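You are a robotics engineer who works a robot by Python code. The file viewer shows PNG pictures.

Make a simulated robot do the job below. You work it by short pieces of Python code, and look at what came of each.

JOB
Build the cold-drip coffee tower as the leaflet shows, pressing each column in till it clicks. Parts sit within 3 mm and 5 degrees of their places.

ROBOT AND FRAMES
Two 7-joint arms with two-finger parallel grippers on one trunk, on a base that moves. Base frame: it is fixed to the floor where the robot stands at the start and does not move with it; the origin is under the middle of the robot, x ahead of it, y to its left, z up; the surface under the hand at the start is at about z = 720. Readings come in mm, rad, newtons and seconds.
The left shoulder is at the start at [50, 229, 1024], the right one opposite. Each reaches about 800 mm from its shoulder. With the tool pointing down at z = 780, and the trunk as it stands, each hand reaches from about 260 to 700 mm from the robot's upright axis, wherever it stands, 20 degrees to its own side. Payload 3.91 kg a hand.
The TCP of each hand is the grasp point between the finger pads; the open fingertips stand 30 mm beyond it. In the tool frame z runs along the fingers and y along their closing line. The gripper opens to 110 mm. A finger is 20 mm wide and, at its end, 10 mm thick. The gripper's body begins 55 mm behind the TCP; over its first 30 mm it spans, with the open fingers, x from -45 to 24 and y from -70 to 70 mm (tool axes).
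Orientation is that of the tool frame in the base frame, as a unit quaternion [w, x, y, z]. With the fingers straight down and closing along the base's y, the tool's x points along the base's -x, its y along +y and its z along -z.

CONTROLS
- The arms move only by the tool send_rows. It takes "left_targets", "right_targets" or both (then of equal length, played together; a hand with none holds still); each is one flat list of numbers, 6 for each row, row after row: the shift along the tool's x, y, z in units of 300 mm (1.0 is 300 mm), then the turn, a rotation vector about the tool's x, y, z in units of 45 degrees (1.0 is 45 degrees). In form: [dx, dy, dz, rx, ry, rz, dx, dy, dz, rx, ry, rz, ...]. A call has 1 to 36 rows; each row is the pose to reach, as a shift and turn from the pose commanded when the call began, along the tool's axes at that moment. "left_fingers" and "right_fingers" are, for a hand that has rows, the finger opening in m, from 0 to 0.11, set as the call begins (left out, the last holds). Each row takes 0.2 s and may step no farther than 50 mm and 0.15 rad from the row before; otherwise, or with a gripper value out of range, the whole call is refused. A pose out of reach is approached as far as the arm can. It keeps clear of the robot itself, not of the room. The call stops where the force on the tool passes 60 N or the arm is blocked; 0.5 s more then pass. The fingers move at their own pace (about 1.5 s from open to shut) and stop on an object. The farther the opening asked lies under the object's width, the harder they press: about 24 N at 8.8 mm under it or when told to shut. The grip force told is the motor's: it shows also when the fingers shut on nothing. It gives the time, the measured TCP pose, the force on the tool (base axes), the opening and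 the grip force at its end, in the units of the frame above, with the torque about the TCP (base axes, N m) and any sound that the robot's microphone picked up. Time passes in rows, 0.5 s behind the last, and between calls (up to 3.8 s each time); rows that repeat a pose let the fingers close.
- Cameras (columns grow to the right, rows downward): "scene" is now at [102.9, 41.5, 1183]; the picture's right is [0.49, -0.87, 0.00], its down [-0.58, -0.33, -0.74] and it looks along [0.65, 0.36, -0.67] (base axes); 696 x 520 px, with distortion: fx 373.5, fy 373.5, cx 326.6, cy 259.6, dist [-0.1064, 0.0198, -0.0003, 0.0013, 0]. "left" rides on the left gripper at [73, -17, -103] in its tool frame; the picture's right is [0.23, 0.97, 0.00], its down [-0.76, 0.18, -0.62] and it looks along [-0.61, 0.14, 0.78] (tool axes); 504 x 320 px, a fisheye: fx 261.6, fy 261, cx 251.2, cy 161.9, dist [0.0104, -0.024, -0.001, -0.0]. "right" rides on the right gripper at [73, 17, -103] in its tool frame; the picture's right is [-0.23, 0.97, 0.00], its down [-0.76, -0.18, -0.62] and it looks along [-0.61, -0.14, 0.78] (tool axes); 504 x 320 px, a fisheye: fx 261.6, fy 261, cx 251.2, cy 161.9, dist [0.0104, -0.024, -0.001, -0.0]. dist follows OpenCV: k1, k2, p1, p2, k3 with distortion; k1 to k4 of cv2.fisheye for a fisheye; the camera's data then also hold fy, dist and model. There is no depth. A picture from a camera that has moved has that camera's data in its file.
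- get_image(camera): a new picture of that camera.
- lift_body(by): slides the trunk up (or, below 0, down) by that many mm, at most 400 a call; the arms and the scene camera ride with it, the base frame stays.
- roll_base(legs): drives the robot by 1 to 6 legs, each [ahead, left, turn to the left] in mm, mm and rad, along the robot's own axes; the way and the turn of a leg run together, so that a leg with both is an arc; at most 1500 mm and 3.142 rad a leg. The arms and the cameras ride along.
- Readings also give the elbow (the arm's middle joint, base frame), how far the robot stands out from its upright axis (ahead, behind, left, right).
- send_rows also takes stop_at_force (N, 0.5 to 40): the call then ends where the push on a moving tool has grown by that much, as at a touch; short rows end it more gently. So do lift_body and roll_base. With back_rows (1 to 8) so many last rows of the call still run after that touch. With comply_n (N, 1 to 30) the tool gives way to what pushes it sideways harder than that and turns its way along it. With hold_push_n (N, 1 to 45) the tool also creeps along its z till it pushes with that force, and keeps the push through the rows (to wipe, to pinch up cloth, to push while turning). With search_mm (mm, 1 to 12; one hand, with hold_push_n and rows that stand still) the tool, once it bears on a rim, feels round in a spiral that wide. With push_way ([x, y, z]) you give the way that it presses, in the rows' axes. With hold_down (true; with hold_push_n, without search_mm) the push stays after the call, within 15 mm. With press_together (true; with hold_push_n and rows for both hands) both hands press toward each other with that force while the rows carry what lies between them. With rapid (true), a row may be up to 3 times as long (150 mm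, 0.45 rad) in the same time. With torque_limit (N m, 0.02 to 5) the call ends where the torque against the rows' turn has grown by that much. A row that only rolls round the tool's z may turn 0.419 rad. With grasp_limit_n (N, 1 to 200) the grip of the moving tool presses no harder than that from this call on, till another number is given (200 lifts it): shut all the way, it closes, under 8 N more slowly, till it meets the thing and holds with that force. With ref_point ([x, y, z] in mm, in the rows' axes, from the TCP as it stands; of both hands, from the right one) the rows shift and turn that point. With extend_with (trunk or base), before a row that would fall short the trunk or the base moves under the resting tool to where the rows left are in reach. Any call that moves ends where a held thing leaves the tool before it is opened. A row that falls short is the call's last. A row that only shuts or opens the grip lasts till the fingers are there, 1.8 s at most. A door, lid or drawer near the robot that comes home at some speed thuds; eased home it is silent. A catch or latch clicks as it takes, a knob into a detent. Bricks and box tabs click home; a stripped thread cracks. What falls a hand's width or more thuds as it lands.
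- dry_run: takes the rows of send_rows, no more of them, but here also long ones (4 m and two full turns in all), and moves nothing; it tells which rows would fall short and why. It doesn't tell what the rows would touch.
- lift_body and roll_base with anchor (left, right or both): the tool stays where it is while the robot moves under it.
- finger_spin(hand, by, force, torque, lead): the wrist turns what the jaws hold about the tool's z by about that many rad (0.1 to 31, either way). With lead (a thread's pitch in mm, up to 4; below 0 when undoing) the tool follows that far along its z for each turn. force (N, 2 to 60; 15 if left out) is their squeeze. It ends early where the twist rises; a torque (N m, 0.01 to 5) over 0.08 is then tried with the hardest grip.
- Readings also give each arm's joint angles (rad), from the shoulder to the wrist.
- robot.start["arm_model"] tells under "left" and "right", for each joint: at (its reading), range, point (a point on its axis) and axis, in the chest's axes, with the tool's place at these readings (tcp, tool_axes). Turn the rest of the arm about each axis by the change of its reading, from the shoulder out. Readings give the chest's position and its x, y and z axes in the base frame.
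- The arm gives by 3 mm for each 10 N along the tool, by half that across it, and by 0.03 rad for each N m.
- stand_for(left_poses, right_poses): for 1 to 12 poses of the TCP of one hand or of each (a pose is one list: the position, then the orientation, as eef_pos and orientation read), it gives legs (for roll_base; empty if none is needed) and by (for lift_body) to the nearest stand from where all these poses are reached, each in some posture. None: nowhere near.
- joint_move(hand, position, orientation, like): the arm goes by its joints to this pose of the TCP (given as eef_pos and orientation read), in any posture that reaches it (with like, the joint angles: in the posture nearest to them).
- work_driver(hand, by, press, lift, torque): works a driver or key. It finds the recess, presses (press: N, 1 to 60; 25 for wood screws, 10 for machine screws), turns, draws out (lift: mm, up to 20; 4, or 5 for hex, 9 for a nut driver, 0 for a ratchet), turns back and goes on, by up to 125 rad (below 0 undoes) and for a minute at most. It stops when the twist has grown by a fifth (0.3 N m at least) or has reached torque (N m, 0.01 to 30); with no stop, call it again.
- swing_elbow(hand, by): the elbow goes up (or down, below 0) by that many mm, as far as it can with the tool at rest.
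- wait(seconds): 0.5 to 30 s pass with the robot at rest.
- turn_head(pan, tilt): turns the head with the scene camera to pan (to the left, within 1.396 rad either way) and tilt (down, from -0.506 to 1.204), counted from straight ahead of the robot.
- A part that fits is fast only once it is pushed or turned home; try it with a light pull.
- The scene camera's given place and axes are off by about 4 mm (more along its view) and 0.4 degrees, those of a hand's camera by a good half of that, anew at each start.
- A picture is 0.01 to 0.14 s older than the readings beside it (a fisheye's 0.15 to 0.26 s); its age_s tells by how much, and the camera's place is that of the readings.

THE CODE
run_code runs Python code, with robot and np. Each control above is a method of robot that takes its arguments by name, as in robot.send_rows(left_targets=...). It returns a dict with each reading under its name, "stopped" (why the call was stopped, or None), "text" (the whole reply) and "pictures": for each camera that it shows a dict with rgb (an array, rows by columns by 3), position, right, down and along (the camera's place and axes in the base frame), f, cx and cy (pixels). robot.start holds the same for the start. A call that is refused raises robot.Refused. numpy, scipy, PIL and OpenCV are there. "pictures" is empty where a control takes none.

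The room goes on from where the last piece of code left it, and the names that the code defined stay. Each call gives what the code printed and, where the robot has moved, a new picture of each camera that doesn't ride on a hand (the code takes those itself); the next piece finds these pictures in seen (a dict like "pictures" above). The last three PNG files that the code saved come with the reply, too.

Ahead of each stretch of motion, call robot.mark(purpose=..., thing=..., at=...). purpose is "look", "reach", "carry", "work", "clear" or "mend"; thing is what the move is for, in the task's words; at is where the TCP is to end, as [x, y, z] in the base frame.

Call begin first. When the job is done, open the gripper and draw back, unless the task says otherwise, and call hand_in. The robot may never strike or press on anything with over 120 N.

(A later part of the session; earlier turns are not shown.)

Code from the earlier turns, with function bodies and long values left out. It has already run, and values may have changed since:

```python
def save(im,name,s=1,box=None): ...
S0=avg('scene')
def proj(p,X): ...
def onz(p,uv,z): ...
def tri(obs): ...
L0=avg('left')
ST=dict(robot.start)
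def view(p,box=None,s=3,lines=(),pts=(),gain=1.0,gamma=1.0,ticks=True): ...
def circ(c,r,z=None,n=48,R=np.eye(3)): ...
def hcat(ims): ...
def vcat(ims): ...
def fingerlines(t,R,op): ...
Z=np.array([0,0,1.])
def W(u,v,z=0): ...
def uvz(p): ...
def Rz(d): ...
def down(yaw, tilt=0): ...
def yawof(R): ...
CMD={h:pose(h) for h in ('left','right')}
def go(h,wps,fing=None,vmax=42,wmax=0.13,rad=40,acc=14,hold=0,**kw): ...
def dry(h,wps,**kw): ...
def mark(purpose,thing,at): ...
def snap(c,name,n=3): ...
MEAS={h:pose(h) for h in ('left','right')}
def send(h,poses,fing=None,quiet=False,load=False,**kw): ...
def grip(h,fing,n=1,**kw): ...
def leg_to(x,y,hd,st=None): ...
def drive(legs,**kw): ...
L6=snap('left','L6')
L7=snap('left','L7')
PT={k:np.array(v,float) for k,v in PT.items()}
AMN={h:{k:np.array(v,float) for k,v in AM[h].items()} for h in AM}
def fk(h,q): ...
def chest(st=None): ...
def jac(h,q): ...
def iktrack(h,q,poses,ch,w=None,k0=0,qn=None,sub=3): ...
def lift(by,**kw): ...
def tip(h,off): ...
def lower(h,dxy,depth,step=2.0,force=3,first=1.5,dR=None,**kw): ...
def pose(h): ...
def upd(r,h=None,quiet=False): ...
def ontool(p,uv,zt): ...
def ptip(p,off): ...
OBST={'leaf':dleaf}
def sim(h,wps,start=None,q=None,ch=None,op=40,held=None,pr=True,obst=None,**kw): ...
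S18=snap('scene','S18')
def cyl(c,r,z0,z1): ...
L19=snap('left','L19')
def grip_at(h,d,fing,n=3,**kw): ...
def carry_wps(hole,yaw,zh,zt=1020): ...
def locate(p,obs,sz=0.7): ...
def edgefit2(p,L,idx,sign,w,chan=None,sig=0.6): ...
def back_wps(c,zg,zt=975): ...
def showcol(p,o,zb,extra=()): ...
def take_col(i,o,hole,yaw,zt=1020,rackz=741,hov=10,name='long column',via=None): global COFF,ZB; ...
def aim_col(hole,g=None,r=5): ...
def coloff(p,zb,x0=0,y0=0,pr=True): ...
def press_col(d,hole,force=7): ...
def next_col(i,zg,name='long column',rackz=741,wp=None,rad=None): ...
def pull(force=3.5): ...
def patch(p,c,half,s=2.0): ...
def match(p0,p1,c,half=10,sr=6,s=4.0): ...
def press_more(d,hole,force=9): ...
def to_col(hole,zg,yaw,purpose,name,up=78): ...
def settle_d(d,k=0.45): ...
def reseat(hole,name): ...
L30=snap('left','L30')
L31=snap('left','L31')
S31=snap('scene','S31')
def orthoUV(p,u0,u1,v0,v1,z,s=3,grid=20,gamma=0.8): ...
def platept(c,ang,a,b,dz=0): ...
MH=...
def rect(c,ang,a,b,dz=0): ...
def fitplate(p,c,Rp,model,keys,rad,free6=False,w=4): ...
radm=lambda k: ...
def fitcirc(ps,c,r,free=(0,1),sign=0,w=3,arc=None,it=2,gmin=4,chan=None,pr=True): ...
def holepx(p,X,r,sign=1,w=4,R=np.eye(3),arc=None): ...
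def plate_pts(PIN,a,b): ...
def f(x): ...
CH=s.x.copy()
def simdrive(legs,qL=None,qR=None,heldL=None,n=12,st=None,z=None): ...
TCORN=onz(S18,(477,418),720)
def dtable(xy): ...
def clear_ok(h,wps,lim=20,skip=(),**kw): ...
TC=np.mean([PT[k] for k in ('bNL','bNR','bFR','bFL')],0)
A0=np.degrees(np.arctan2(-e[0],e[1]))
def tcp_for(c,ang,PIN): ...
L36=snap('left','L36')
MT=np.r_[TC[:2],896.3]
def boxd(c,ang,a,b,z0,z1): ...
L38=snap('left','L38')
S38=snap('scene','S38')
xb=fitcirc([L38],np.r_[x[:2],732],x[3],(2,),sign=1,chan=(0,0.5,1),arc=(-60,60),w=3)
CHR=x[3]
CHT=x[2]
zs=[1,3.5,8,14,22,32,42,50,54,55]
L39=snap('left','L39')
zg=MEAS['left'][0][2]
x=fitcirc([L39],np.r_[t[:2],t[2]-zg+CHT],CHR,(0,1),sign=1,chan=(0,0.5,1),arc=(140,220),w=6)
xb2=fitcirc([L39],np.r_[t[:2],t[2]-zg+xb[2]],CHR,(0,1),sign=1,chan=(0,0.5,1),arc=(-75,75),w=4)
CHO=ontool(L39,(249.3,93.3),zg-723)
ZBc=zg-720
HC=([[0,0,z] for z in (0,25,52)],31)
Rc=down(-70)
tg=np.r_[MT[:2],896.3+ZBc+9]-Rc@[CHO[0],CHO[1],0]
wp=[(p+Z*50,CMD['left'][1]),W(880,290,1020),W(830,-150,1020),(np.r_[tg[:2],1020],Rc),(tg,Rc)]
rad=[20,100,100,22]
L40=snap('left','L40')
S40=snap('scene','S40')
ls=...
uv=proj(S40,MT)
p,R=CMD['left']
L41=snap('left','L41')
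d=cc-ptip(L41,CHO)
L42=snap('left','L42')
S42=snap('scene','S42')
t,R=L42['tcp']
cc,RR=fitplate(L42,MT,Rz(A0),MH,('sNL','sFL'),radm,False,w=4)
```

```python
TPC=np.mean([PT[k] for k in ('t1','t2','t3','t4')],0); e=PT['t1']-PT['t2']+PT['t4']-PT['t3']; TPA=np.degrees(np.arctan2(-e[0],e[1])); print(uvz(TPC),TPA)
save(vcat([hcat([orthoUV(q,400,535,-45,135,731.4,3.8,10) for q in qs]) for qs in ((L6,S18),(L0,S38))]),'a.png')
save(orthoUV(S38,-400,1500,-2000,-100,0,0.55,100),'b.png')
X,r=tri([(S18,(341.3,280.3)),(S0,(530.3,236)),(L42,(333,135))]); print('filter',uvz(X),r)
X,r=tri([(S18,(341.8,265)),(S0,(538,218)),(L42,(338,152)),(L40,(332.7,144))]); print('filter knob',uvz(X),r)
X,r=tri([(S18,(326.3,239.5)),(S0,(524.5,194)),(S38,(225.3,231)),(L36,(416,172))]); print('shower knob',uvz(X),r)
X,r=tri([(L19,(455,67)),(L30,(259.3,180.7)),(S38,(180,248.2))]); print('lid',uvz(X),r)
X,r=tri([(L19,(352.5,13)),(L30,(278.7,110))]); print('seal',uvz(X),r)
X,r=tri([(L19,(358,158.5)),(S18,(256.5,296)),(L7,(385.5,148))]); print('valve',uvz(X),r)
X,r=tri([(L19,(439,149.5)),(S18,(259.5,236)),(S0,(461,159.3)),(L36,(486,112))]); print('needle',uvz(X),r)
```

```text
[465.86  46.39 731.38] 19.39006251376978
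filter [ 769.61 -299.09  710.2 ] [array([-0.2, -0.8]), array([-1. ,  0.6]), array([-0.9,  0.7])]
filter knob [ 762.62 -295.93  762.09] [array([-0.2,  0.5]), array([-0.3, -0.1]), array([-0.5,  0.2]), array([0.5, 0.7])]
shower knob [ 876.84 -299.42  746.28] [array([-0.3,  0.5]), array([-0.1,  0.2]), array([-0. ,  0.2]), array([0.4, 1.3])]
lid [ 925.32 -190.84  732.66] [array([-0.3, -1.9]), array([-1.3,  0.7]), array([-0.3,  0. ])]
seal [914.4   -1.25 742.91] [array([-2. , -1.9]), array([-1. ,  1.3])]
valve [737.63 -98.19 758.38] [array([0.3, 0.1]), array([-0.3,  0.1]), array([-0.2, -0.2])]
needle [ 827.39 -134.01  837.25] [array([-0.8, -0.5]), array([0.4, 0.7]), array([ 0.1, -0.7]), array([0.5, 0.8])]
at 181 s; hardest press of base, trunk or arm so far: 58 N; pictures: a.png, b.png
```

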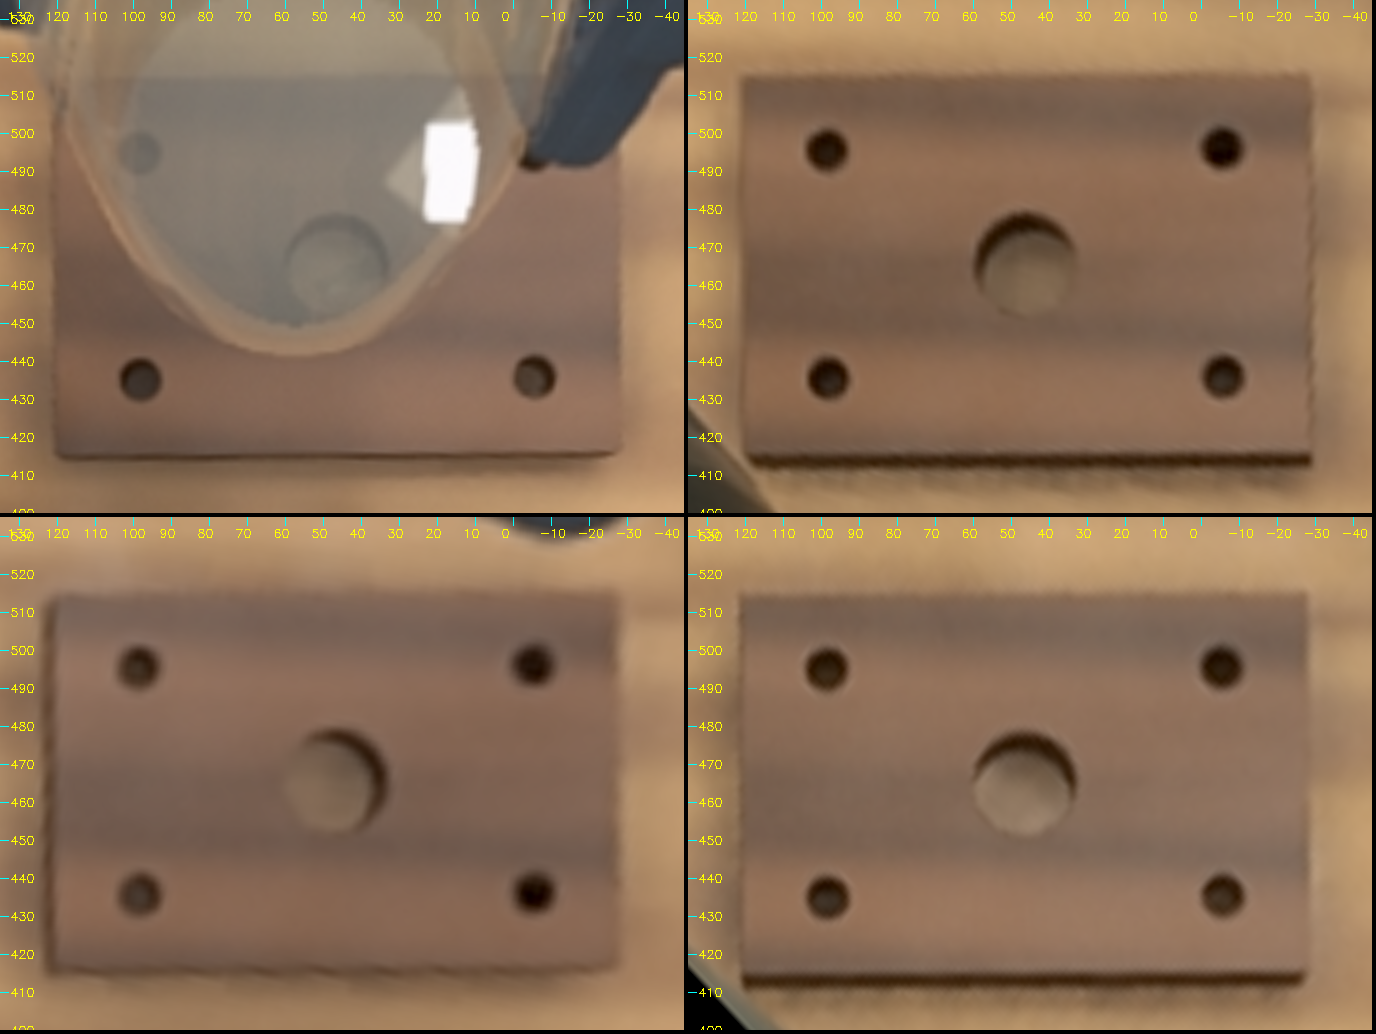

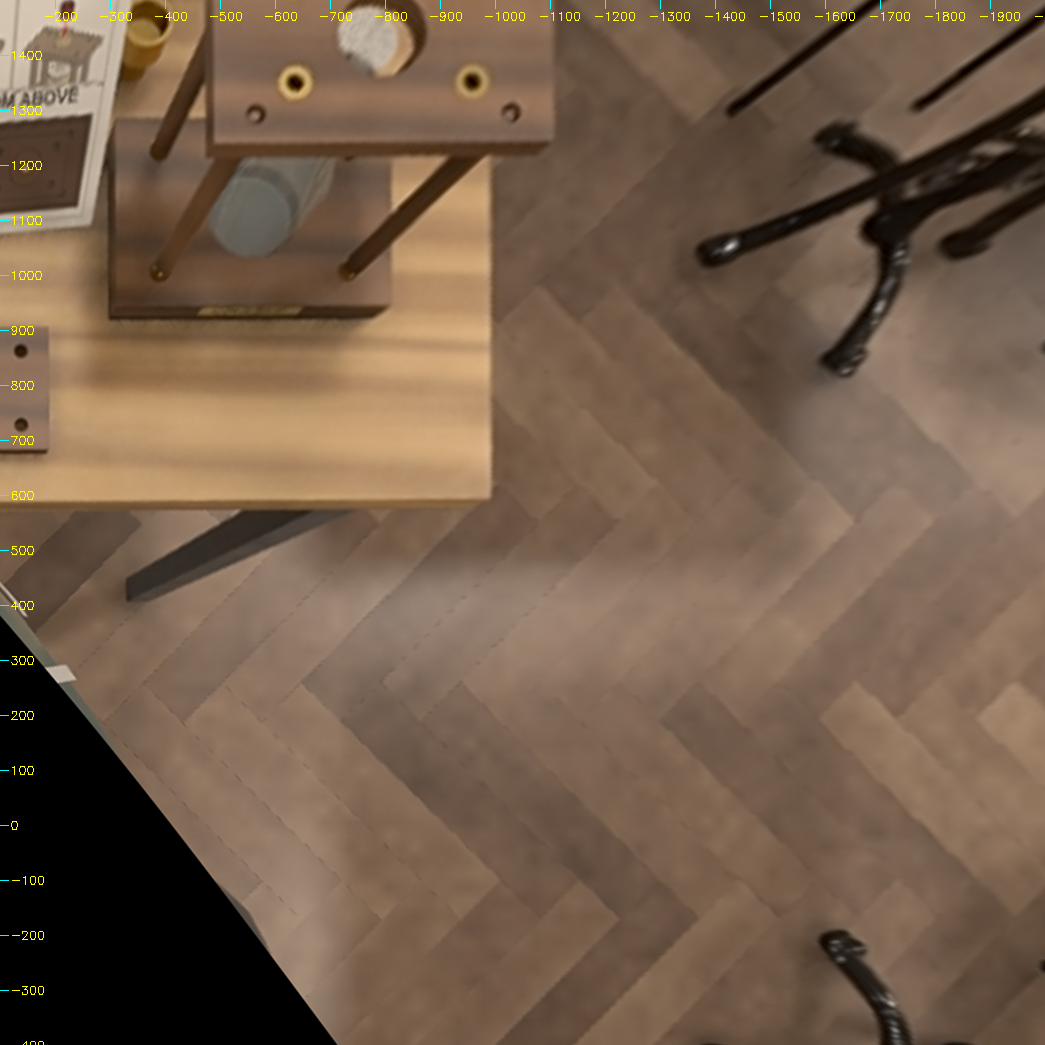

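```python
OBST['chamber']=cyl(TC,29,896,961)
OBST['table']=boxd(TCORN+Rz(A0)@[300,600,0],A0,300,600,690,720)
p=CMD['left'][0]; Rt=down(TPA-90); G=np.r_[TPC[:2],751]
wp1=[(p+Z*50,CMD['left'][1]),(np.r_[TPC[:2],1005],Rt),(G+Z*36,Rt)]; rad1=[12,100]
e,q=sim('left',wp1+[G],op=110,rad=rad1+[0]); dry('left',wp1+[G],rad=rad1+[0])
PT2=(np.array([0,0,19.5]),Rt.T@Rz(TPA)); HT=plate_pts(PT2,50,75)
ch=chest(); tuck=ch[0]+ch[1]@[300,300,0]; tuck[2]=1040; print('tuck',uvz(tuck))
e,qL=sim('left',[G+Z*80,(tuck,Rt)],start=e,q=q,op=100,held=HT)
def legs_via(pts):
    st=tuple(ST['robot x, y, heading']); out=[]
    for u,v,hd in pts:
        t=W(u,v); out.append(leg_to(t[0],t[1],hd,st)); st=(t[0],t[1],np.radians(hd))
    return out
lgCW=legs_via([(40,-100,-60),(40,-560,-120),(420,-760,-200),(660,-657,-221)]); print(np.round(lgCW,2)); ch2=simdrive(lgCW,qL,heldL=HT,n=7)
lgCCW=legs_via([(60,-394,-60),(375,-715,50),(660,-657,139)]); print(np.round(lgCCW,2)); ch2=simdrive(lgCCW,qL,heldL=HT,n=7)
q=ST['right_joint angles']; t,R,_,_=fk('right',q); e=(ch2[0]+ch2[1]@t,ch2[1]@R); print(uvz(e[0]),yawof(e[1]))
for nm,wp in [('filter',[W(763,-296,1080),(W(763,-296,778),down(130))]),('tower',[W(763,-296,1060),W(600,-188,1060),W(600,-188,945)]),('shower',[W(600,-188,1040),W(877,-299,1000),W(877,-299,765)]),('tower',[W(877,-299,1040),W(600,-188,1040),W(600,-188,1000)]),
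  ('col',[W(600,-188,1050),W(830,-150,1000),(W(826,47.6,980),down(199)),W(826,47.6,830)]),('tower',[W(826,47.6,1000),W(830,-150,1110),W(570,-136,1110),W(570,-136,985)]),('seal',[W(570,-136,1080),W(900,-130,1080),(W(914,-1,950),down(110)),W(914,-1,760)])]:
    print(nm); e,q=sim('right',wp,start=e,q=q,ch=ch2,op=28)
t,R,_,_=fk('left',qL); e=(ch2[0]+ch2[1]@t,ch2[1]@R); print(uvz(e[0]),yawof(e[1]))
sim('left',[(W(420,-350,1070),down(30)),(W(600,-188,1075),Rt),W(600,-188,1030)],start=e,q=qL,ch=ch2,op=100,held=HT)
```

```text
16 rows; q [ 0.78  1.34 -1.76  2.28  0.72 -1.03  1.02] margin [1.6  0.88 0.8  0.   1.23 0.28 1.98] err 0.0 elbow [ 671.  190. 1108.] 
     {'fing-tower1': (36, 0), 'fing-chamber': (21, 1), 'fing-table': (-2, 15)}
dry 16 left hand would fall short: row 9, 10, 11, 12, 13, 14 (row 9: joint 4 at its end (1 is at the shoulder); short by 39.0 mm and 0.0 rad; another posture of the arm reaches the last pose; with extend_with the robot looks for a place from which the rows are in reach)
tuck [ 484.14  -39.74 1040.  ]
11 rows; q [ 1.43  1.41 -1.19  2.37  1.73 -1.76  0.79] margin [1.53 1.02 0.81 0.   1.13 0.25 1.99] err 0.0 elbow [ 678.  183. 1171.] 
     {'fing-table': (5, 0), 'held-tower1': (14, 5), 'held-table': (6, 0)}
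[[ 276.65 -145.04    0.  ]
 [ 455.47  156.83   -1.05]
 [-408.86  224.39   -1.4 ]
 [ -77.98 -250.79   -0.37]]
drive [('l.held-chamber', 73), ('l.fing-chamber', 100), ('l.held-tower1', 112), ('l.fing-tower1', 114), ('l.elbow-leaf', 122)] 
    [(130, 199, -60, 241), (100, 99, -60, 272), (70, 0, -60, 302), (40, -100, -60, 333), (74, -173, -70, 299), (102, -330, -90, 273), (74, -487, -110, 315), (40, -560, -120, 374), (194, -563, -147, 247), (330, -635, -173, 245), (420, -760, -200, 367), (457, -737, -204, 344), (535, -697, -210, 305), (618, -668, -218, 276), (660, -657, -221, 265)]
[[ 569.12 -181.1     0.  ]
 [ 490.22 -193.5     1.92]
 [ 141.29 -289.66    1.55]]
drive [('l.held-chamber', 69), ('l.fing-chamber', 87), ('l.held-tower1', 111), ('l.fing-tower1', 113), ('l.elbow-leaf', 122)] 
    [(130, 199, -60, 241), (106, 1, -60, 266), (83, -196, -60, 290), (60, -394, -60, 315), (58, -481, -42, 329), (134, -636, -5, 342), (288, -715, 32, 333), (375, -715, 50, 321), (476, -748, 80, 355), (580, -727, 109, 335), (660, -657, 139, 265), (660, -657, 139, 265)]
[ 504.99 -270.51 1191.04] 138.97370138463927
filter
17 rows; q [ 0.8   1.24 -1.57  2.26 -2.26  1.2  -1.83] margin [1.18 0.77 0.99 0.   0.6  0.   1.09] err 0.0 elbow [1038. -281. 1089.] 
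     {'body-reserv': (24, 15), 'body-tower1': (25, 13), 'fing-table': (25, 16)}
tower
17 rows; q [ 1.27  0.78 -1.31  1.89 -1.76  1.67 -1.92] margin [1.51 1.15 1.   0.   0.62 0.12 1.08] err 0.0 elbow [ 899. -203. 1108.] 
     {'body-reserv': (24, 0), 'body-tower1': (25, 0), 'body-chamber': (39, 16), 'fing-tower1': (15, 16), 'fing-chamber': (-19, 16), 'fing-table': (33, 0)}
shower
18 rows; q [ 0.88  1.57 -1.84  2.25 -2.3   0.88 -2.03] margin [1.56 0.58 0.72 0.   0.56 0.17 0.64] err 0.0 elbow [1096. -335. 1157.] 
     {'body-reserv': (44, 17), 'fing-tower1': (23, 0), 'fing-chamber': (-19, 1), 'fing-table': (12, 17)}
tower
17 rows; q [ 1.28  0.76 -1.15  1.89 -1.71  1.84 -1.91] margin [1.64 0.55 0.73 0.   0.58 0.1  0.61] err 0.0 elbow [ 890. -200. 1113.] 
     {'body-reserv': (44, 1), 'fing-chamber': (6, 16), 'fing-table': (20, 0)}
col
18 rows; q [ 1.24  0.93 -1.53  0.89 -1.58  1.27 -3.  ] margin [1.59 1.12 1.03 0.44 1.15 0.09 0.  ] err 0.2 elbow [ 942. -215. 1109.] 
     {'wrist-leaf': (33, 17), 'neck-leaf': (41, 17), 'body-leaf': (11, 13), 'body-rack4': (27, 17), 'body-rack5': (30, 17), 'fing-leaf': (43, 10), 'fing-rack4': (-1, 15), 'fing-rack5': (25, 15), 'fing-chamber': (14, 0)}
tower
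21 rows; q [ 1.45  0.68 -1.4   1.62 -1.66  1.67 -3.  ] margin [1.23 1.05 1.02 0.56 1.2  0.07 0.  ] err 0.0 elbow [ 864. -191. 1146.] 
     {'wrist-leaf': (37, 0), 'neck-leaf': (42, 1), 'body-leaf': (12, 3), 'body-rack4': (35, 0), 'body-rack5': (37, 0), 'fing-rack4': (-1, 0), 'fing-rack5': (25, 1), 'fing-chamber': (9, 20)}
seal
22 rows; q [ 1.06  1.12 -1.58  1.02 -1.51  1.05 -2.75] margin [1.35 0.98 0.99 0.58 1.22 0.14 0.  ] err 0.0 elbow [1000. -248. 1097.] 
     {'neck-rack5': (43, 21), 'body-rack4': (21, 21), 'body-rack5': (22, 21), 'body-rack6': (25, 21), 'cam-rack7': (40, 21), 'fing-chamber': (11, 0), 'fing-table': (7, 21)}
[ 250.19 -547.19 1040.  ] 128.55062871067855
31 rows; q [ 1.59 -0.38 -1.4   0.9   1.48 -1.71 -2.38] margin [1.32 0.02 1.16 0.14 1.13 0.14 0.62] err 0.0 elbow [ 411. -419. 1181.] 
     {'fing-chamber': (43, 30), 'held-chamber': (42, 30)}
at 181 s; hardest press of base, trunk or arm so far: 58 N; pictures: scene
```

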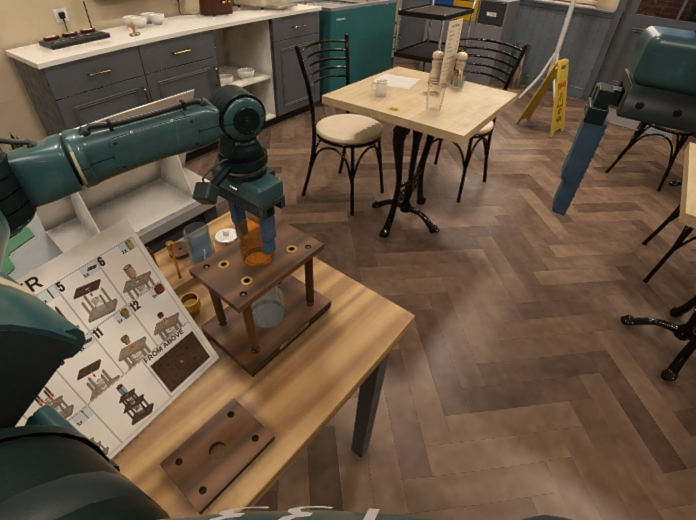

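```python
save(hcat([view(S0,(380,10,610,180),3),view(S18,(140,80,360,230),3)]),'a.png')
A,r=tri([(S0,(395.5,20.5)),(S18,(155,114.5)),(S31,(320.5,92))]); print(uvz(A),r)
B,r=tri([(S0,(595,36.5)),(S18,(338,91.5)),(S31,(466,79)),(S38,(194.5,90))]); print(uvz(B),r)
C_,r=tri([(S0,(558.5,163)),(S18,(346,197)),(S38,(226,189))]); print('gray table corner',uvz(C_),r)
def dseg(A,B):
    def f(X):
        X=np.atleast_2d(X); t=np.clip((X-A)@(B-A)/((B-A)@(B-A)),0,1); return np.linalg.norm(X-A-t[:,None]*(B-A),axis=1)-4
    return f
OBST['board2']=dseg(A,B)
```

```text
[1050.58   26.31 1042.9 ] [array([ 0.8, -0.7]), array([-0.3,  0.5]), array([-0.4,  0.3])]
[1051.71 -392.28 1041.67] [array([-0.9,  1.1]), array([1. , 0.1]), array([ 1.5, -0.3]), array([-2.3, -0.3])]
gray table corner [ 999.35 -400.63  774.42] [array([ 0.6, -0.4]), array([0.2, 0.4]), array([-0.6,  0.2])]
at 181 s; hardest press of base, trunk or arm so far: 58 N; pictures: a.png
```

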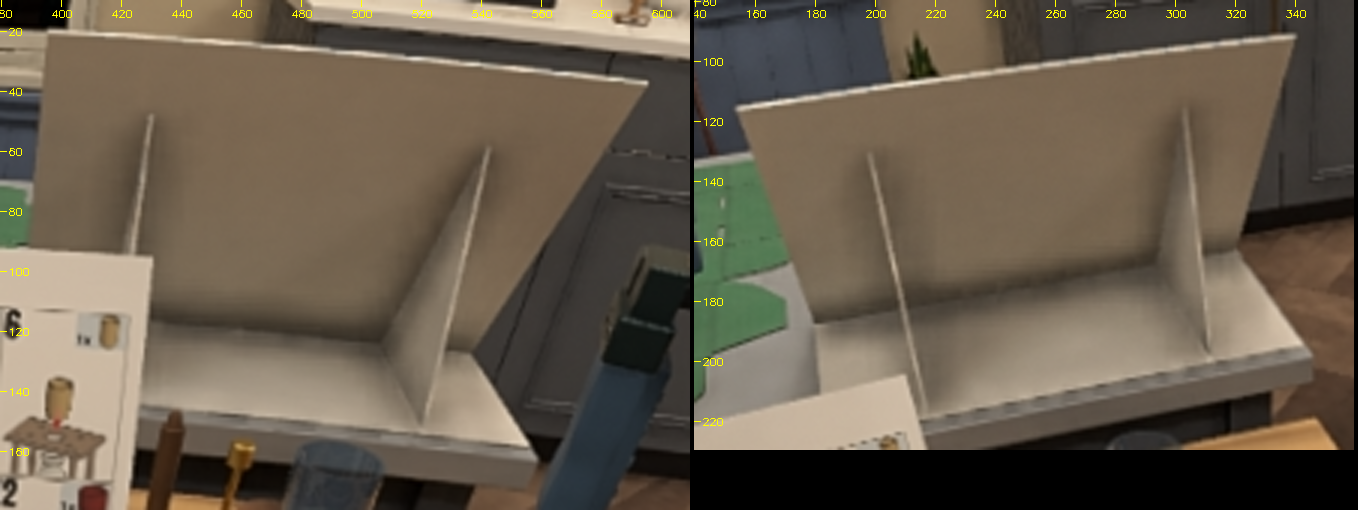

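```python
def swing_sim(h,q,by):
    q=np.array(q,float); t0,R0_,Ps,_=fk(h,q); z0=Ps[3][2]; lo,hi=AMN[h]['range'].T; I=(np.zeros(3),np.eye(3))
    for i in range(200):
        t,R,J=jac(h,q); n=np.linalg.svd(J)[2][-1]; z=fk(h,q)[2][3][2]
        if fk(h,q+n*1e-3)[2][3][2]<z: n=-n
        q=iktrack(h,np.clip(q+n*0.02,lo,hi),[(t0,R0_)],I)[-1]
        if fk(h,q)[2][3][2]-z0>=by: break
    return q
SEQ=[('filter',[W(740,-250,1080),(W(763,-290,950),down(109)),W(763,-296,778)]),('tower',[W(763,-290,940),W(720,-240,1040),(W(600,-188,1040),down(70)),W(600,-188,950)]),('shower',[W(600,-188,1040),W(830,-240,1000),(W(877,-299,880),down(19)),W(877,-299,765)]),('tower',[W(877,-299,880),W(800,-230,1040),(W(600,-188,1040),down(-45)),W(600,-188,1000)]),
  ('col',[W(600,-188,1050),W(830,-170,1000),(W(826,47.6,960),down(-161)),W(826,47.6,840)]),('tower',[W(826,47.6,1000),W(830,-150,1110),(W(570,-136,1110),down(-100)),W(570,-136,990)]),('seal',[W(570,-136,1080),W(900,-130,1080),(W(914,-1,950),down(-161)),W(914,-1,760)]),
  ('tower',[W(914,-1,950),W(880,-130,1130),(W(600,-188,1130),down(-70)),W(600,-188,1070)]),('lid',[W(600,-188,1130),W(880,-170,1100),(W(924,-191,950),down(-161)),W(924,-191,752)])]
for (u0,v0,hd,zc,by) in ((655,-660,139,1200,110),):
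    t=W(u0,v0,zc); ch2=(t,Rz(hd)); q=swing_sim('right',ST['right_joint angles'],by); t,R,Ps,_=fk('right',q); e=(ch2[0]+ch2[1]@t,ch2[1]@R); print(q,uvz(ch2[0]+ch2[1]@Ps[3]))
    for nm,wp in SEQ:
        print(nm,end=' '); e,q=sim('right',wp,start=e,q=q,ch=ch2,op=28,obst=['leaf','board2'],rad=80)
print()
for (u0,v0,hd,zc,by) in ((600,-660,139,1230,0),):
    t=W(u0,v0,zc); ch2=(t,Rz(hd)); q=ST['right_joint angles']; t,R,Ps,_=fk('right',q); e=(ch2[0]+ch2[1]@t,ch2[1]@R); print(q,uvz(ch2[0]+ch2[1]@Ps[3]))
    for nm,wp in SEQ:
        print(nm,end=' '); e,q=sim('right',wp,start=e,q=q,ch=ch2,op=28,obst=['leaf','board2'],rad=80)
```

```text
[ 2.25  0.39 -1.78  1.61 -0.94  1.62 -1.97] [ 798.59 -252.64 1382.62]
filter 17 rows; q [ 1.5   1.05 -2.47  2.18 -2.28  0.86 -1.19] margin [0.67 0.81 0.09 0.03 0.58 0.4  1.05] err 0.0 elbow [ 973. -229. 1173.] 
     {}
tower 14 rows; q [ 1.88  0.71 -2.17  1.88 -1.45  1.13 -0.87] margin [0.81 1.11 0.1  0.05 0.6  0.61 1.77] err 0.0 elbow [ 873. -202. 1264.] 
     {}
shower 16 rows; q [ 1.51  1.48 -2.57  2.16 -2.36  0.77 -0.01] margin [0.69 0.56 0.   0.06 0.5  0.41 2.15] err 3.7 elbow [1075. -314. 1181.] 
     {'elbow-board2': (41, 9), 'fore1-board2': (9, 11), 'fore2-board2': (20, 11)}
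tower 16 rows; q [ 1.85  0.78 -1.95  1.9  -1.44  1.34  1.13] margin [0.95 0.71 0.   0.05 0.53 0.42 1.87] err 0.0 elbow [ 893. -204. 1257.] 
     {'fore1-board2': (20, 0), 'fore2-board2': (27, 0)}
col 21 rows; q [ 1.45  0.86 -2.08  0.82 -1.19  1.08  1.98] margin [0.94 1.11 0.45 0.4  1.3  0.51 0.86] err 0.0 elbow [ 916. -206. 1164.] 
     {'wrist-leaf': (38, 20), 'neck-leaf': (41, 18), 'body-leaf': (28, 18)}
tower 20 rows; q [ 1.85  0.65 -2.02  1.63 -1.36  1.28  1.93] margin [0.73 1.05 0.47 0.56 1.43 0.29 0.99] err 0.0 elbow [ 852. -199. 1262.] 
     {'wrist-leaf': (43, 0), 'neck-leaf': (41, 0), 'body-leaf': (30, 1)}
seal 21 rows; q [ 1.34  0.99 -2.26  0.9  -1.03  0.83  1.84] margin [0.68 0.99 0.25 0.57 1.32 0.27 0.84] err 0.0 elbow [ 958. -225. 1146.] 
     {'cam-board2': (34, 14)}
tower 20 rows; q [ 2.1   0.75 -2.05  1.88 -1.23  1.37  1.51] margin [0.56 1.05 0.25 0.56 1.36 0.17 1.16] err 0.0 elbow [ 894. -220. 1313.] 
     {'cam-board2': (35, 4)}
lid 20 rows; q [ 1.62  1.42 -2.57  1.78 -1.85  0.64  2.59] margin [0.47 0.57 0.   0.38 0.9  0.13 0.41] err 3.2 elbow [1063. -299. 1186.] 
     {'upper-board2': (33, 14), 'elbow-board2': (19, 14), 'fore1-board2': (4, 15), 'fore2-board2': (11, 15), 'cam-board2': (28, 13)}

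[1.791, 0.347, -1.175, 1.613, -1.319, 2.023, -1.775] [ 705.13 -207.94 1302.61]
filter 19 rows; q [ 0.77  1.32 -1.74  2.12 -2.37  0.94 -1.52] margin [1.18 0.77 0.82 0.02 0.5  0.   1.15] err 0.0 elbow [ 996. -298. 1158.] 
     {}
tower 14 rows; q [ 1.17  0.98 -1.38  1.97 -1.83  1.52 -0.95] margin [1.66 0.97 0.83 0.05 0.51 0.33 1.49] err 0.0 elbow [ 898. -226. 1159.] 
     {}
shower 16 rows; q [ 0.85  1.55 -2.    2.02 -2.36  0.62 -0.15] margin [1.69 0.64 0.56 0.14 0.5  0.35 2.07] err 0.0 elbow [1035. -337. 1208.] 
     {}
tower 16 rows; q [ 1.26  0.99 -1.33  2.01 -1.73  1.63  1.07] margin [1.65 0.65 0.57 0.12 0.52 0.32 1.93] err 0.0 elbow [ 898. -223. 1177.] 
     {}
col 21 rows; q [ 1.05  0.91 -1.32  0.69 -1.65  1.23  1.85] margin [1.65 0.95 1.25 0.37 1.14 0.31 0.97] err 0.0 elbow [ 884. -229. 1132.] 
     {'wrist-leaf': (37, 20), 'neck-leaf': (41, 18), 'body-leaf': (28, 18)}
tower 20 rows; q [ 1.27  0.86 -1.33  1.75 -1.76  1.62  1.89] margin [1.52 1.   1.24 0.52 1.1  0.16 1.04] err 0.0 elbow [ 861. -210. 1170.] 
     {'wrist-leaf': (43, 0), 'neck-leaf': (41, 0), 'body-leaf': (30, 1)}
seal 21 rows; q [ 0.86  1.   -1.43  0.65 -1.41  0.99  1.67] margin [1.58 0.86 1.12 0.55 1.11 0.23 0.9 ] err 0.0 elbow [ 919. -255. 1111.] 
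     {'cam-board2': (34, 14)}
tower 20 rows; q [ 1.38  0.98 -1.23  2.01 -1.6   1.77  1.52] margin [1.49 0.91 1.12 0.48 1.27 0.12 1.32] err 0.0 elbow [ 893. -217. 1200.] 
     {'cam-board2': (35, 4)}
lid 20 rows; q [ 0.97  1.47 -1.99  1.62 -1.75  0.57  2.35] margin [1.5  0.64 0.58 0.39 1.1  0.13 0.65] err 0.0 elbow [1021. -318. 1196.] 
     {'fore1-board2': (38, 19), 'fore2-board2': (37, 19), 'cam-board2': (28, 13)}
at 181 s; hardest press of base, trunk or arm so far: 58 N; pictures: none, as the robot has not moved
```

```python
p=CMD['left'][0]; Rt=down(TPA-90); G=np.r_[TPC[:2],751]
wp1=[(p+Z*52,CMD['left'][1]),W(500,-110,1010),(np.r_[TPC[:2],850],Rt),(G+Z*32,Rt)]; rad1=[12,50,40]
assert clear_ok('left',wp1,15,op=110,rad=rad1)
mark('clear','coffee chamber',p+Z*50); grip('left',72)
mark('reach','top shelf',G)
go('left',wp1,fing=110,rad=rad1,hold=1)
L43=snap('left','L43'); S43=snap('scene','S43'); t,R=L43['tcp']
THM={'t1':(-30,52),'t2':(-30,-52),'t3':(30,-52),'t4':(30,52)}
cc,RR=fitplate(L43,TPC,Rz(TPA),THM,('t1','t2','t3','t4'),lambda k:5.5,w=5); print(cc-t)
save(view(L43,None,2.4,[rect(cc,TPA,50,75)]+[(l,1) for l in fingerlines(t-Z*32,R,110)]),'a.png')
uv=proj(S43,MT)
save(view(S43,(uv[0]-80,uv[1]-60,uv[0]+80,uv[1]+120),6,[circ(MT,28.2,959.6),circ(MT,28.2)]),'b.png')
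```

```text
dry 14 every row is in reach
   clearance [('fing-chamber', (19, 3)), ('fing-table', (30, 13)), ('fing-tower1', (36, 0)), ('body-chamber', (60, 0))] joint margin [1.59 1.04 0.89 0.01 1.3  0.27 2.02]
clock: 181.8 | force: [-0.3, 0.5, -0.5] | mean force: [0.37, -0.19, 0.39] | torque: [0.01, 0.03, 0.05] | opening: 71.8 | finger_force: 0.1 | joint angles: [1.29, 1.141, -1.285, 1.63, 1.456, -1.606, 0.293] | elbow [ 663.  107. 1140.] | chest z 1173.2
   TCP [630.18  18.7  957.85] uvz [ 601.94 -187.48  957.85] lean [0.15 0.15] yaw -70.0 meas-cmd [ 0.03  0.   -0.01] [0.   0.02 0.  ]
clock: 185.1 | force: [0.5, 0.4, -1.2] | torque: [0.0, 0.0, 0.03] | opening: 109.9 | finger_force: 0.1 | joint angles: [0.773, 1.398, -1.669, 2.365, 0.773, -1.105, 0.991] | elbow [ 674.  204. 1121.] | chest z 1173.3
   TCP [425.19 194.17 782.14] uvz [465.24  45.16 782.14] lean [ 0.18 -0.01] yaw -70.4 meas-cmd [-0.18 -1.36 -0.86] [-0.01 -0.18  0.2 ]
plate [466.42  46.04 731.26] yaw 19.32 tilt [0. 0.] res [-0.1 -0.1  0.1 -0.2  0.   0.1  0.   0.1] r [5.7 5.5 5.5 5.8]
[  0.13   1.34 -51.13]
at 185 s; hardest press of base, trunk or arm so far: 58 N; pictures: scene, a.png, b.png
```

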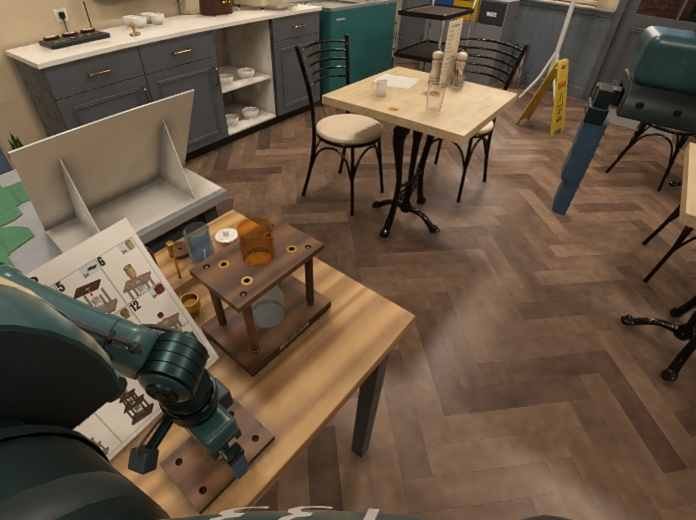

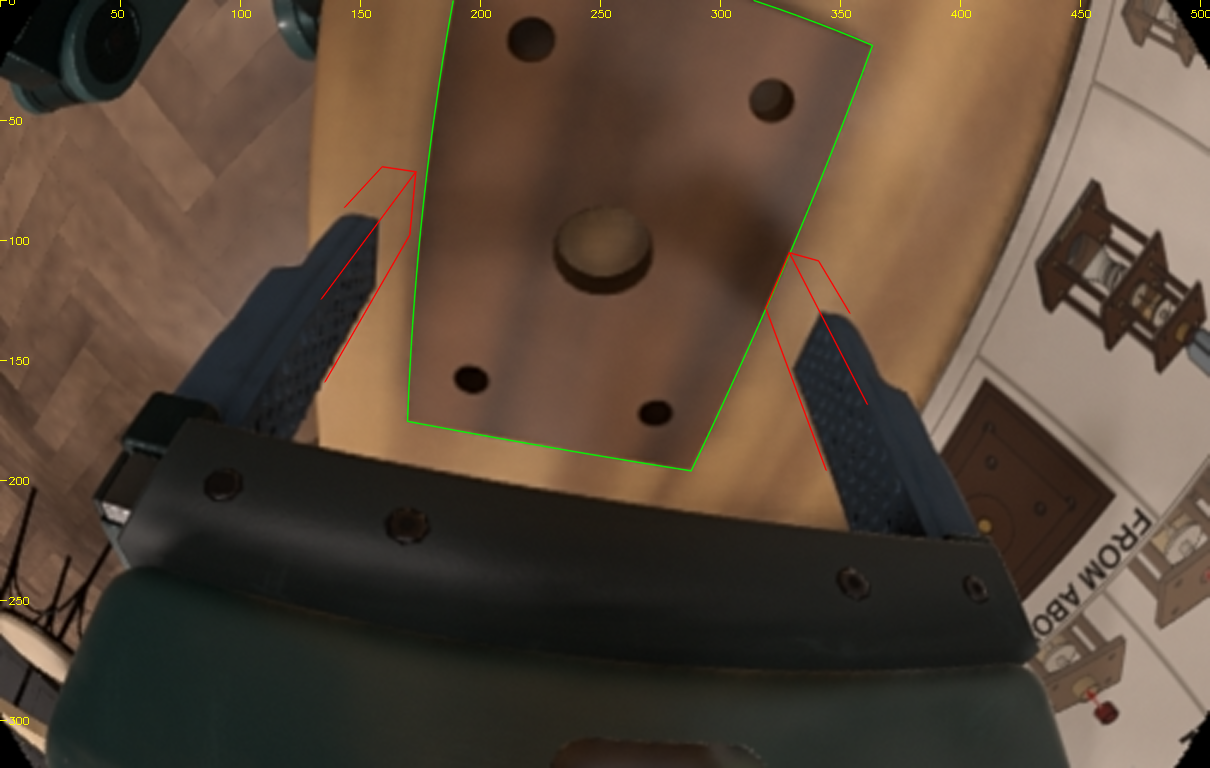

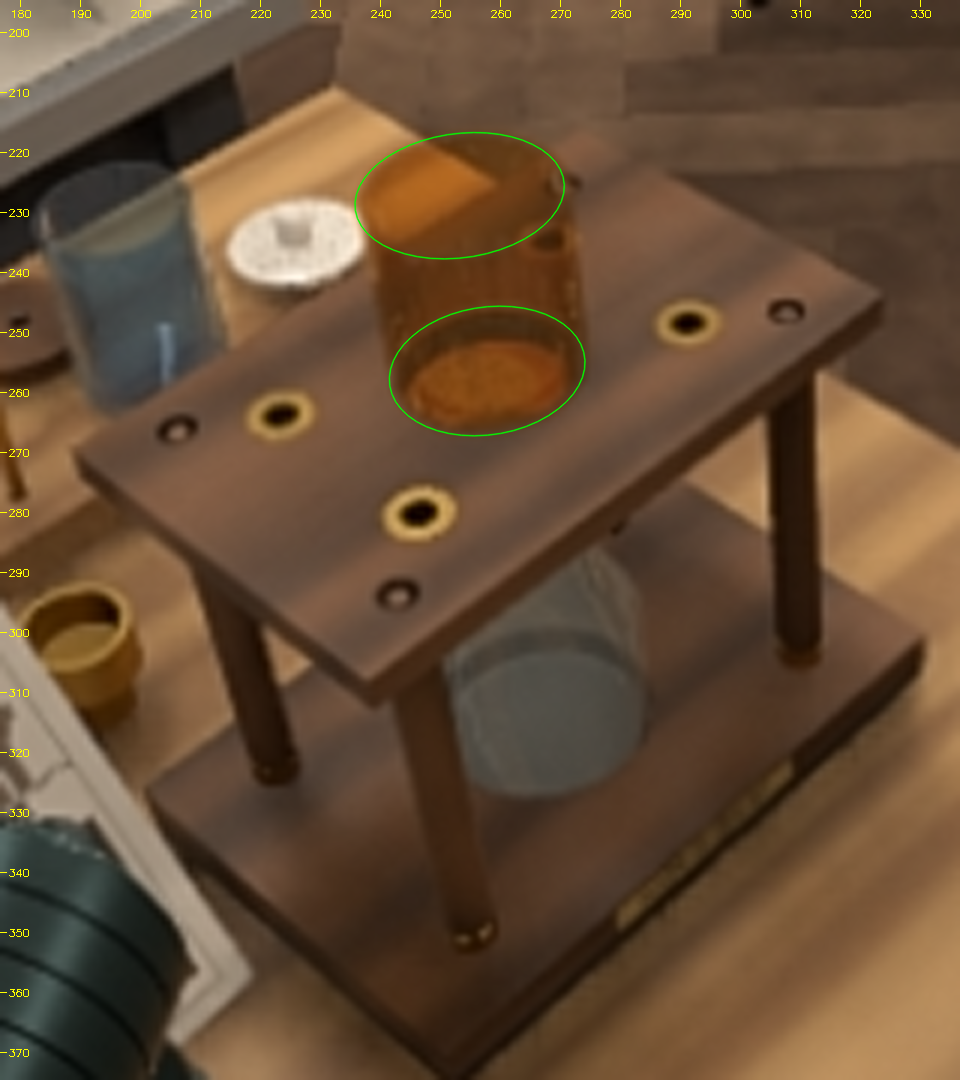

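```python
def inrobot(p,X): c=chest(p['st']); return (X-np.r_[c[0][:2],0])@c[1]
for z in (100,250):
    print(z,[inrobot(L43,onz(L43,uv,z))[:2].round() for uv in ((15,47),(50,41),(66,10),(116,10),(128,25))],[inrobot(L31,onz(L31,uv,z))[:2].round() for uv in ((35,108),(44,98),(0,106),(20,58),(38,15))])
d=cc-t; p,Rc=CMD['left']; dz=d[2]+30-10.5
r=send('left',[(p+np.r_[d[:2]*0.6,dz*f],Rc) for f in (0.15,0.33,0.51,0.68,0.82,0.92,0.97,1.0)],stop_at_force=4)
assert MEAS['left'][0][2]<754
grip('left',88)
L44=snap('left','L44'); t,R=L44['tcp']
cc,RR=fitplate(L44,cc,RR,THM,('t1','t2','t4'),lambda k:5.5,w=3); PT2=(R.T@(cc-t),R.T@RR); print(PT2[0])
assert 97<ST['left_opening']<103
HT=plate_pts(PT2,50,75)
ch=chest(); tuck=ch[0]+ch[1]@[350,270,0]; tuck[2]=1030; print('tuck',uvz(tuck))
wp=[CMD['left'][0]+Z*60,np.r_[tuck[:2],900],(tuck,Rt)]
assert clear_ok('left',wp,20,skip=('table',),op=100,held=HT)
mark('carry','top shelf',np.r_[TC[:2],1030])
go('left',wp,acc=10,hold=1)
L45=snap('left','L45'); t,R=L45['tcp']
cc,RR=fitplate(L45,t+R@PT2[0],R@PT2[1],THM,('t1','t2','t4'),lambda k:5.5,w=3); print(R.T@(cc-t))
save(view(L45,None,2.4,[rect(cc,TPA,50,75)]),'a.png')
```

```text
100 [array([ 232., -635.]), array([ 251., -416.]), array([ 152., -318.]), array([ 191., -116.]), array([246., -78.])] [array([ 126., -656.]), array([ 132., -533.]), array([-111., -968.]), array([-163., -507.]), array([-232., -220.])]
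250 [array([ 214., -458.]), array([ 229., -280.]), array([ 149., -201.]), array([181., -38.]), array([225.,  -6.])] [array([ 152., -470.]), array([ 157., -364.]), array([ -52., -739.]), array([ -97., -341.]), array([-157.,  -95.])]
clock: 187.1 | force: [0.3, 0.1, 0.2] | torque: [-0.01, -0.03, -0.02] | opening: 109.9 | finger_force: 0.0 | joint angles: [0.719, 1.335, -1.689, 2.276, 0.709, -1.051, 1.016] | elbow [ 668.  196. 1103.] | chest z 1173.3
   TCP [424.92 194.39 750.94] uvz [465.06  45.46 750.94] lean [ 0.25 -0.05] yaw -70.4 meas-cmd [-0.45 -1.26 -0.  ] [-0.04 -0.16  0.12]
clock: 187.6 | force: [-0.2, 0.0, -0.2] | mean force: [-0.17, -0.22, 0.35] | torque: [0.0, 0.03, 0.0] | opening: 99.1 | finger_force: 24.4 | joint angles: [0.721, 1.335, -1.689, 2.272, 0.721, -1.049, 1.007] | elbow [ 668.  196. 1103.] | chest z 1173.3
   TCP [424.37 195.15 750.03] uvz [464.79  46.35 750.03] lean [-0.18  0.24] yaw -70.4 meas-cmd [-0.84 -0.08 -0.92] [0.26 0.33 0.08]
plate [464.81  45.51 730.32] yaw 19.43 tilt [0. 0.] res [-0.1 -0.1  0.1 -0.1  0.1  0.1] r [5.7 5.5 5.7]
[-0.24  0.   19.33]
tuck [ 464.17  -94.52 1030.  ]
dry 12 every row is in reach
   clearance [('fing-tower1', (0, 6)), ('held-tower1', (11, 4)), ('body-tower1', (24, 4)), ('held-chamber', (53, 7))] joint margin [1.57 1.13 0.88 0.1  1.22 0.23 1.99]
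Traceback (most recent call last):
  File "code81", line 15, in <module>
    assert clear_ok('left',wp,20,skip=('table',),op=100,held=HT)
           ~~~~~~~~^^^^^^^^^^^^^^^^^^^^^^^^^^^^^^^^^^^^^^^^^^^^^
AssertionError
at 188 s; hardest press of base, trunk or arm so far: 58 N; pictures: scene
```

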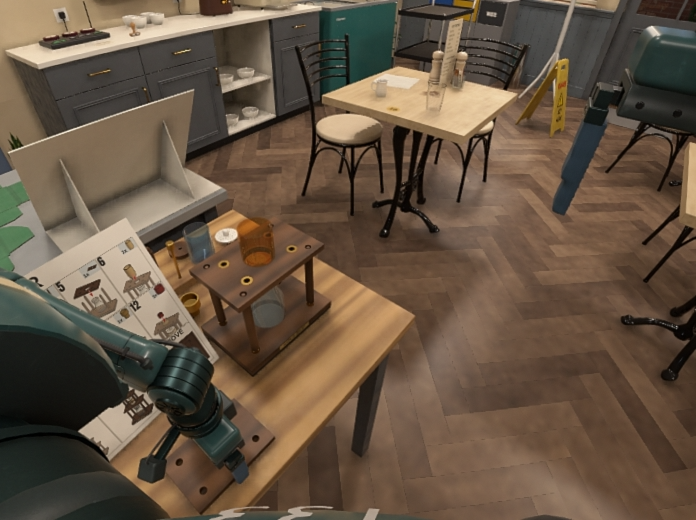

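```python
tuck=W(410,-90,1000)
wp=[CMD['left'][0]+Z*50,W(415,-40,860),(tuck,Rt)]
assert clear_ok('left',wp,25,skip=('table',),op=100,held=HT)
mark('carry','top shelf',np.r_[TC[:2],1030])
go('left',wp,acc=10,hold=1)
L45=snap('left','L45'); t,R=L45['tcp']
cc,RR=fitplate(L45,t+R@PT2[0],R@PT2[1],THM,('t1','t2','t4'),lambda k:5.5,w=3); print(R.T@(cc-t))
save(view(L45,None,2.4,[rect(cc,TPA,50,75)]),'a.png')
for pts in ([(40,-394,-60),(375,-745,40),(600,-740,139),(600,-668,139)],[(40,-394,-60),(375,-745,50),(600,-668,139)]):
    lg=legs_via(pts); print(np.round(lg,2)); simdrive(lg,heldL=HT,n=9,z=1230)
```

```text
dry 11 every row is in reach
   clearance [('held-tower1', (37, 3)), ('body-tower1', (45, 4)), ('fing-leaf', (57, 0)), ('fing-tower1', (57, 6))] joint margin [1.64 1.16 0.88 0.09 1.3  0.27 1.96]
clock: 190.3 | force: [-0.1, 0.1, 0.0] | torque: [-0.03, 0.01, -0.01] | opening: 99.1 | finger_force: 24.1 | joint angles: [1.323, 1.051, -1.241, 2.297, 1.56, -1.738, 1.042] | elbow [ 654.   80. 1139.] | chest z 1173.3
   TCP [416.67  50.47 999.16] uvz [410.4  -87.93 999.16] lean [-0.21  0.35] yaw -70.4 meas-cmd [-0.3   2.09 -0.84] [0.35 0.21 0.16]
plate [411.23 -88.74 980.49] yaw 19.41 tilt [-0.   -0.11] res [-0.  0. -0. -0.  0. -0.] r [5.9 5.5 5.8]
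[-0.19 -0.02 19.22]
[[ 565.33 -200.74    0.  ]
 [ 527.63 -164.7     1.75]
 [  90.69 -239.08    1.73]
 [  62.35  -36.      0.  ]]
drive [('l.held-chamber', 119), ('l.held-tower1', 126), ('l.fing-chamber', 131), ('l.fing-tower1', 135), ('l.elbow-leaf', 156)] 
    [(130, 199, -60, 241), (107, 51, -60, 264), (85, -97, -60, 288), (62, -246, -60, 311), (40, -394, -60, 335), (40, -463, -48, 342), (84, -593, -22, 352), (178, -692, 2, 357), (306, -742, 27, 355), (375, -745, 40, 351), (426, -782, 65, 389), (489, -794, 89, 401), (550, -779, 114, 387), (600, -740, 139, 348), (600, -731, 139, 339), (600, -713, 139, 321), (600, -695, 139, 303), (600, -677, 139, 285), (600, -668, 139, 276)]
[[ 565.33 -200.74    0.  ]
 [ 525.93 -216.09    1.92]
 [ 145.03 -220.02    1.55]]
drive [('l.held-chamber', 102), ('l.held-tower1', 125), ('l.fing-tower1', 130), ('l.fing-chamber', 131), ('l.elbow-leaf', 156)] 
    [(130, 199, -60, 241), (107, 51, -60, 264), (85, -97, -60, 288), (62, -246, -60, 311), (40, -394, -60, 335), (34, -465, -46, 347), (74, -600, -19, 365), (171, -702, 9, 369), (304, -747, 36, 360), (375, -745, 50, 351), (438, -761, 72, 368), (503, -753, 95, 360), (560, -720, 117, 327), (600, -668, 139, 276), (600, -668, 139, 276)]
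at 190 s; hardest press of base, trunk or arm so far: 58 N; pictures: scene, a.png
```

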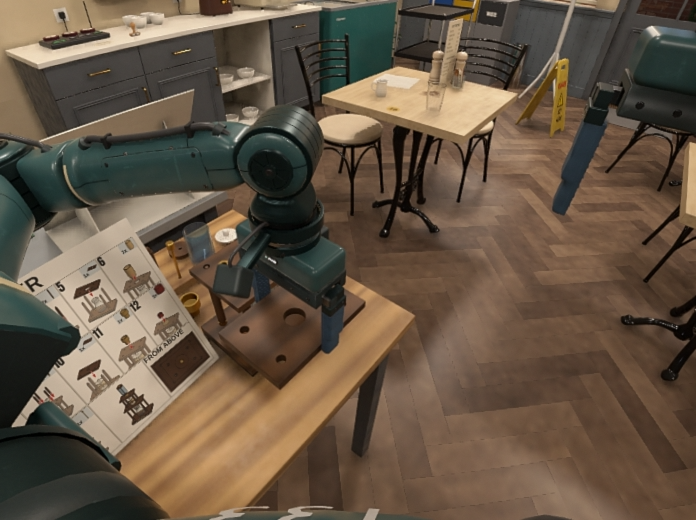

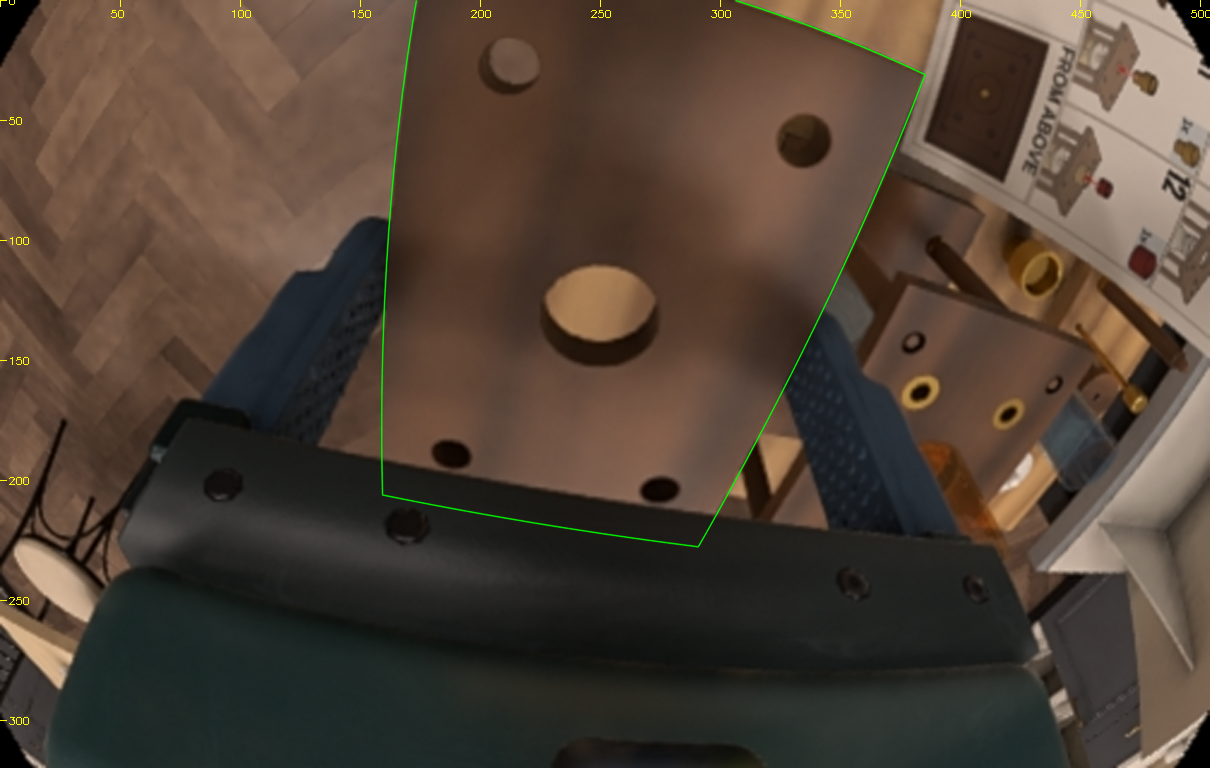

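```python
mark('reach','filter',W(763,-296,778))
r=lift(55); assert not r['stopped']
lg=legs_via([(40,-394,-60),(375,-745,50),(600,-672,139)])
r=drive(lg)
upd(robot.turn_head(pan=-0.68,tilt=0.85),'right')
print(ST['robot x, y, heading'],uvz(MEAS['right'][0]),yawof(MEAS['right'][1]))
S50=snap('scene','S50'); R50=snap('right','R50')
ls=[circ(MT+Rz(A0)@np.r_[m,0],5) for m in MH.values()]+[circ(MT,28.2,959.6)]
save(view(S50,(120,60,520,420),3,ls),'a.png'); save(view(R50,None,2.4,ls),'b.png')
```

```text
clock: 191.6 | force: [-0.5, -0.7, -0.4] | torque: [0.0, 0.01, 0.02] | opening: 99.1 | finger_force: 23.9 | joint angles: [1.34, 1.054, -1.262, 2.299, 1.562, -1.728, 1.042] | elbow [ 655.   82. 1198.] | chest z 1229.1
   left TCP [ 417.41   50.14 1052.62] elbow [ 655.3    81.71 1197.9 ]
clock: 203.5 | force: [-0.2, 0.0, -0.4] | torque: [0.0, 0.0, 0.0] | opening: 99.1 | finger_force: 24.0 | joint angles: [1.34, 1.054, -1.262, 2.297, 1.562, -1.728, 1.042] | cut short: leg 2, 3 | elbow [  81. -721. 1196.] | chest z 1230.2
   left TCP [ 394.16 -369.26 1053.46] [ 252.46 -477.46 1053.46] robot uv [ 613.36 -646.73    0.  ]
clock: 205.3 | force: [0.4, -0.3, -0.1] | torque: [-0.02, -0.01, 0.0] | opening: 109.9 | finger_force: 0.0 | joint angles: [1.787, 0.346, -1.171, 1.614, -1.321, 2.025, -1.773] | elbow [ 705. -195. 1302.] | chest z 1230.2
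[790.5, -411.6, 2.45] [ 447.26 -267.78 1247.76] 140.4149113656404
at 205 s; hardest press of base, trunk or arm so far: 58 N; pictures: scene, a.png, b.png
```

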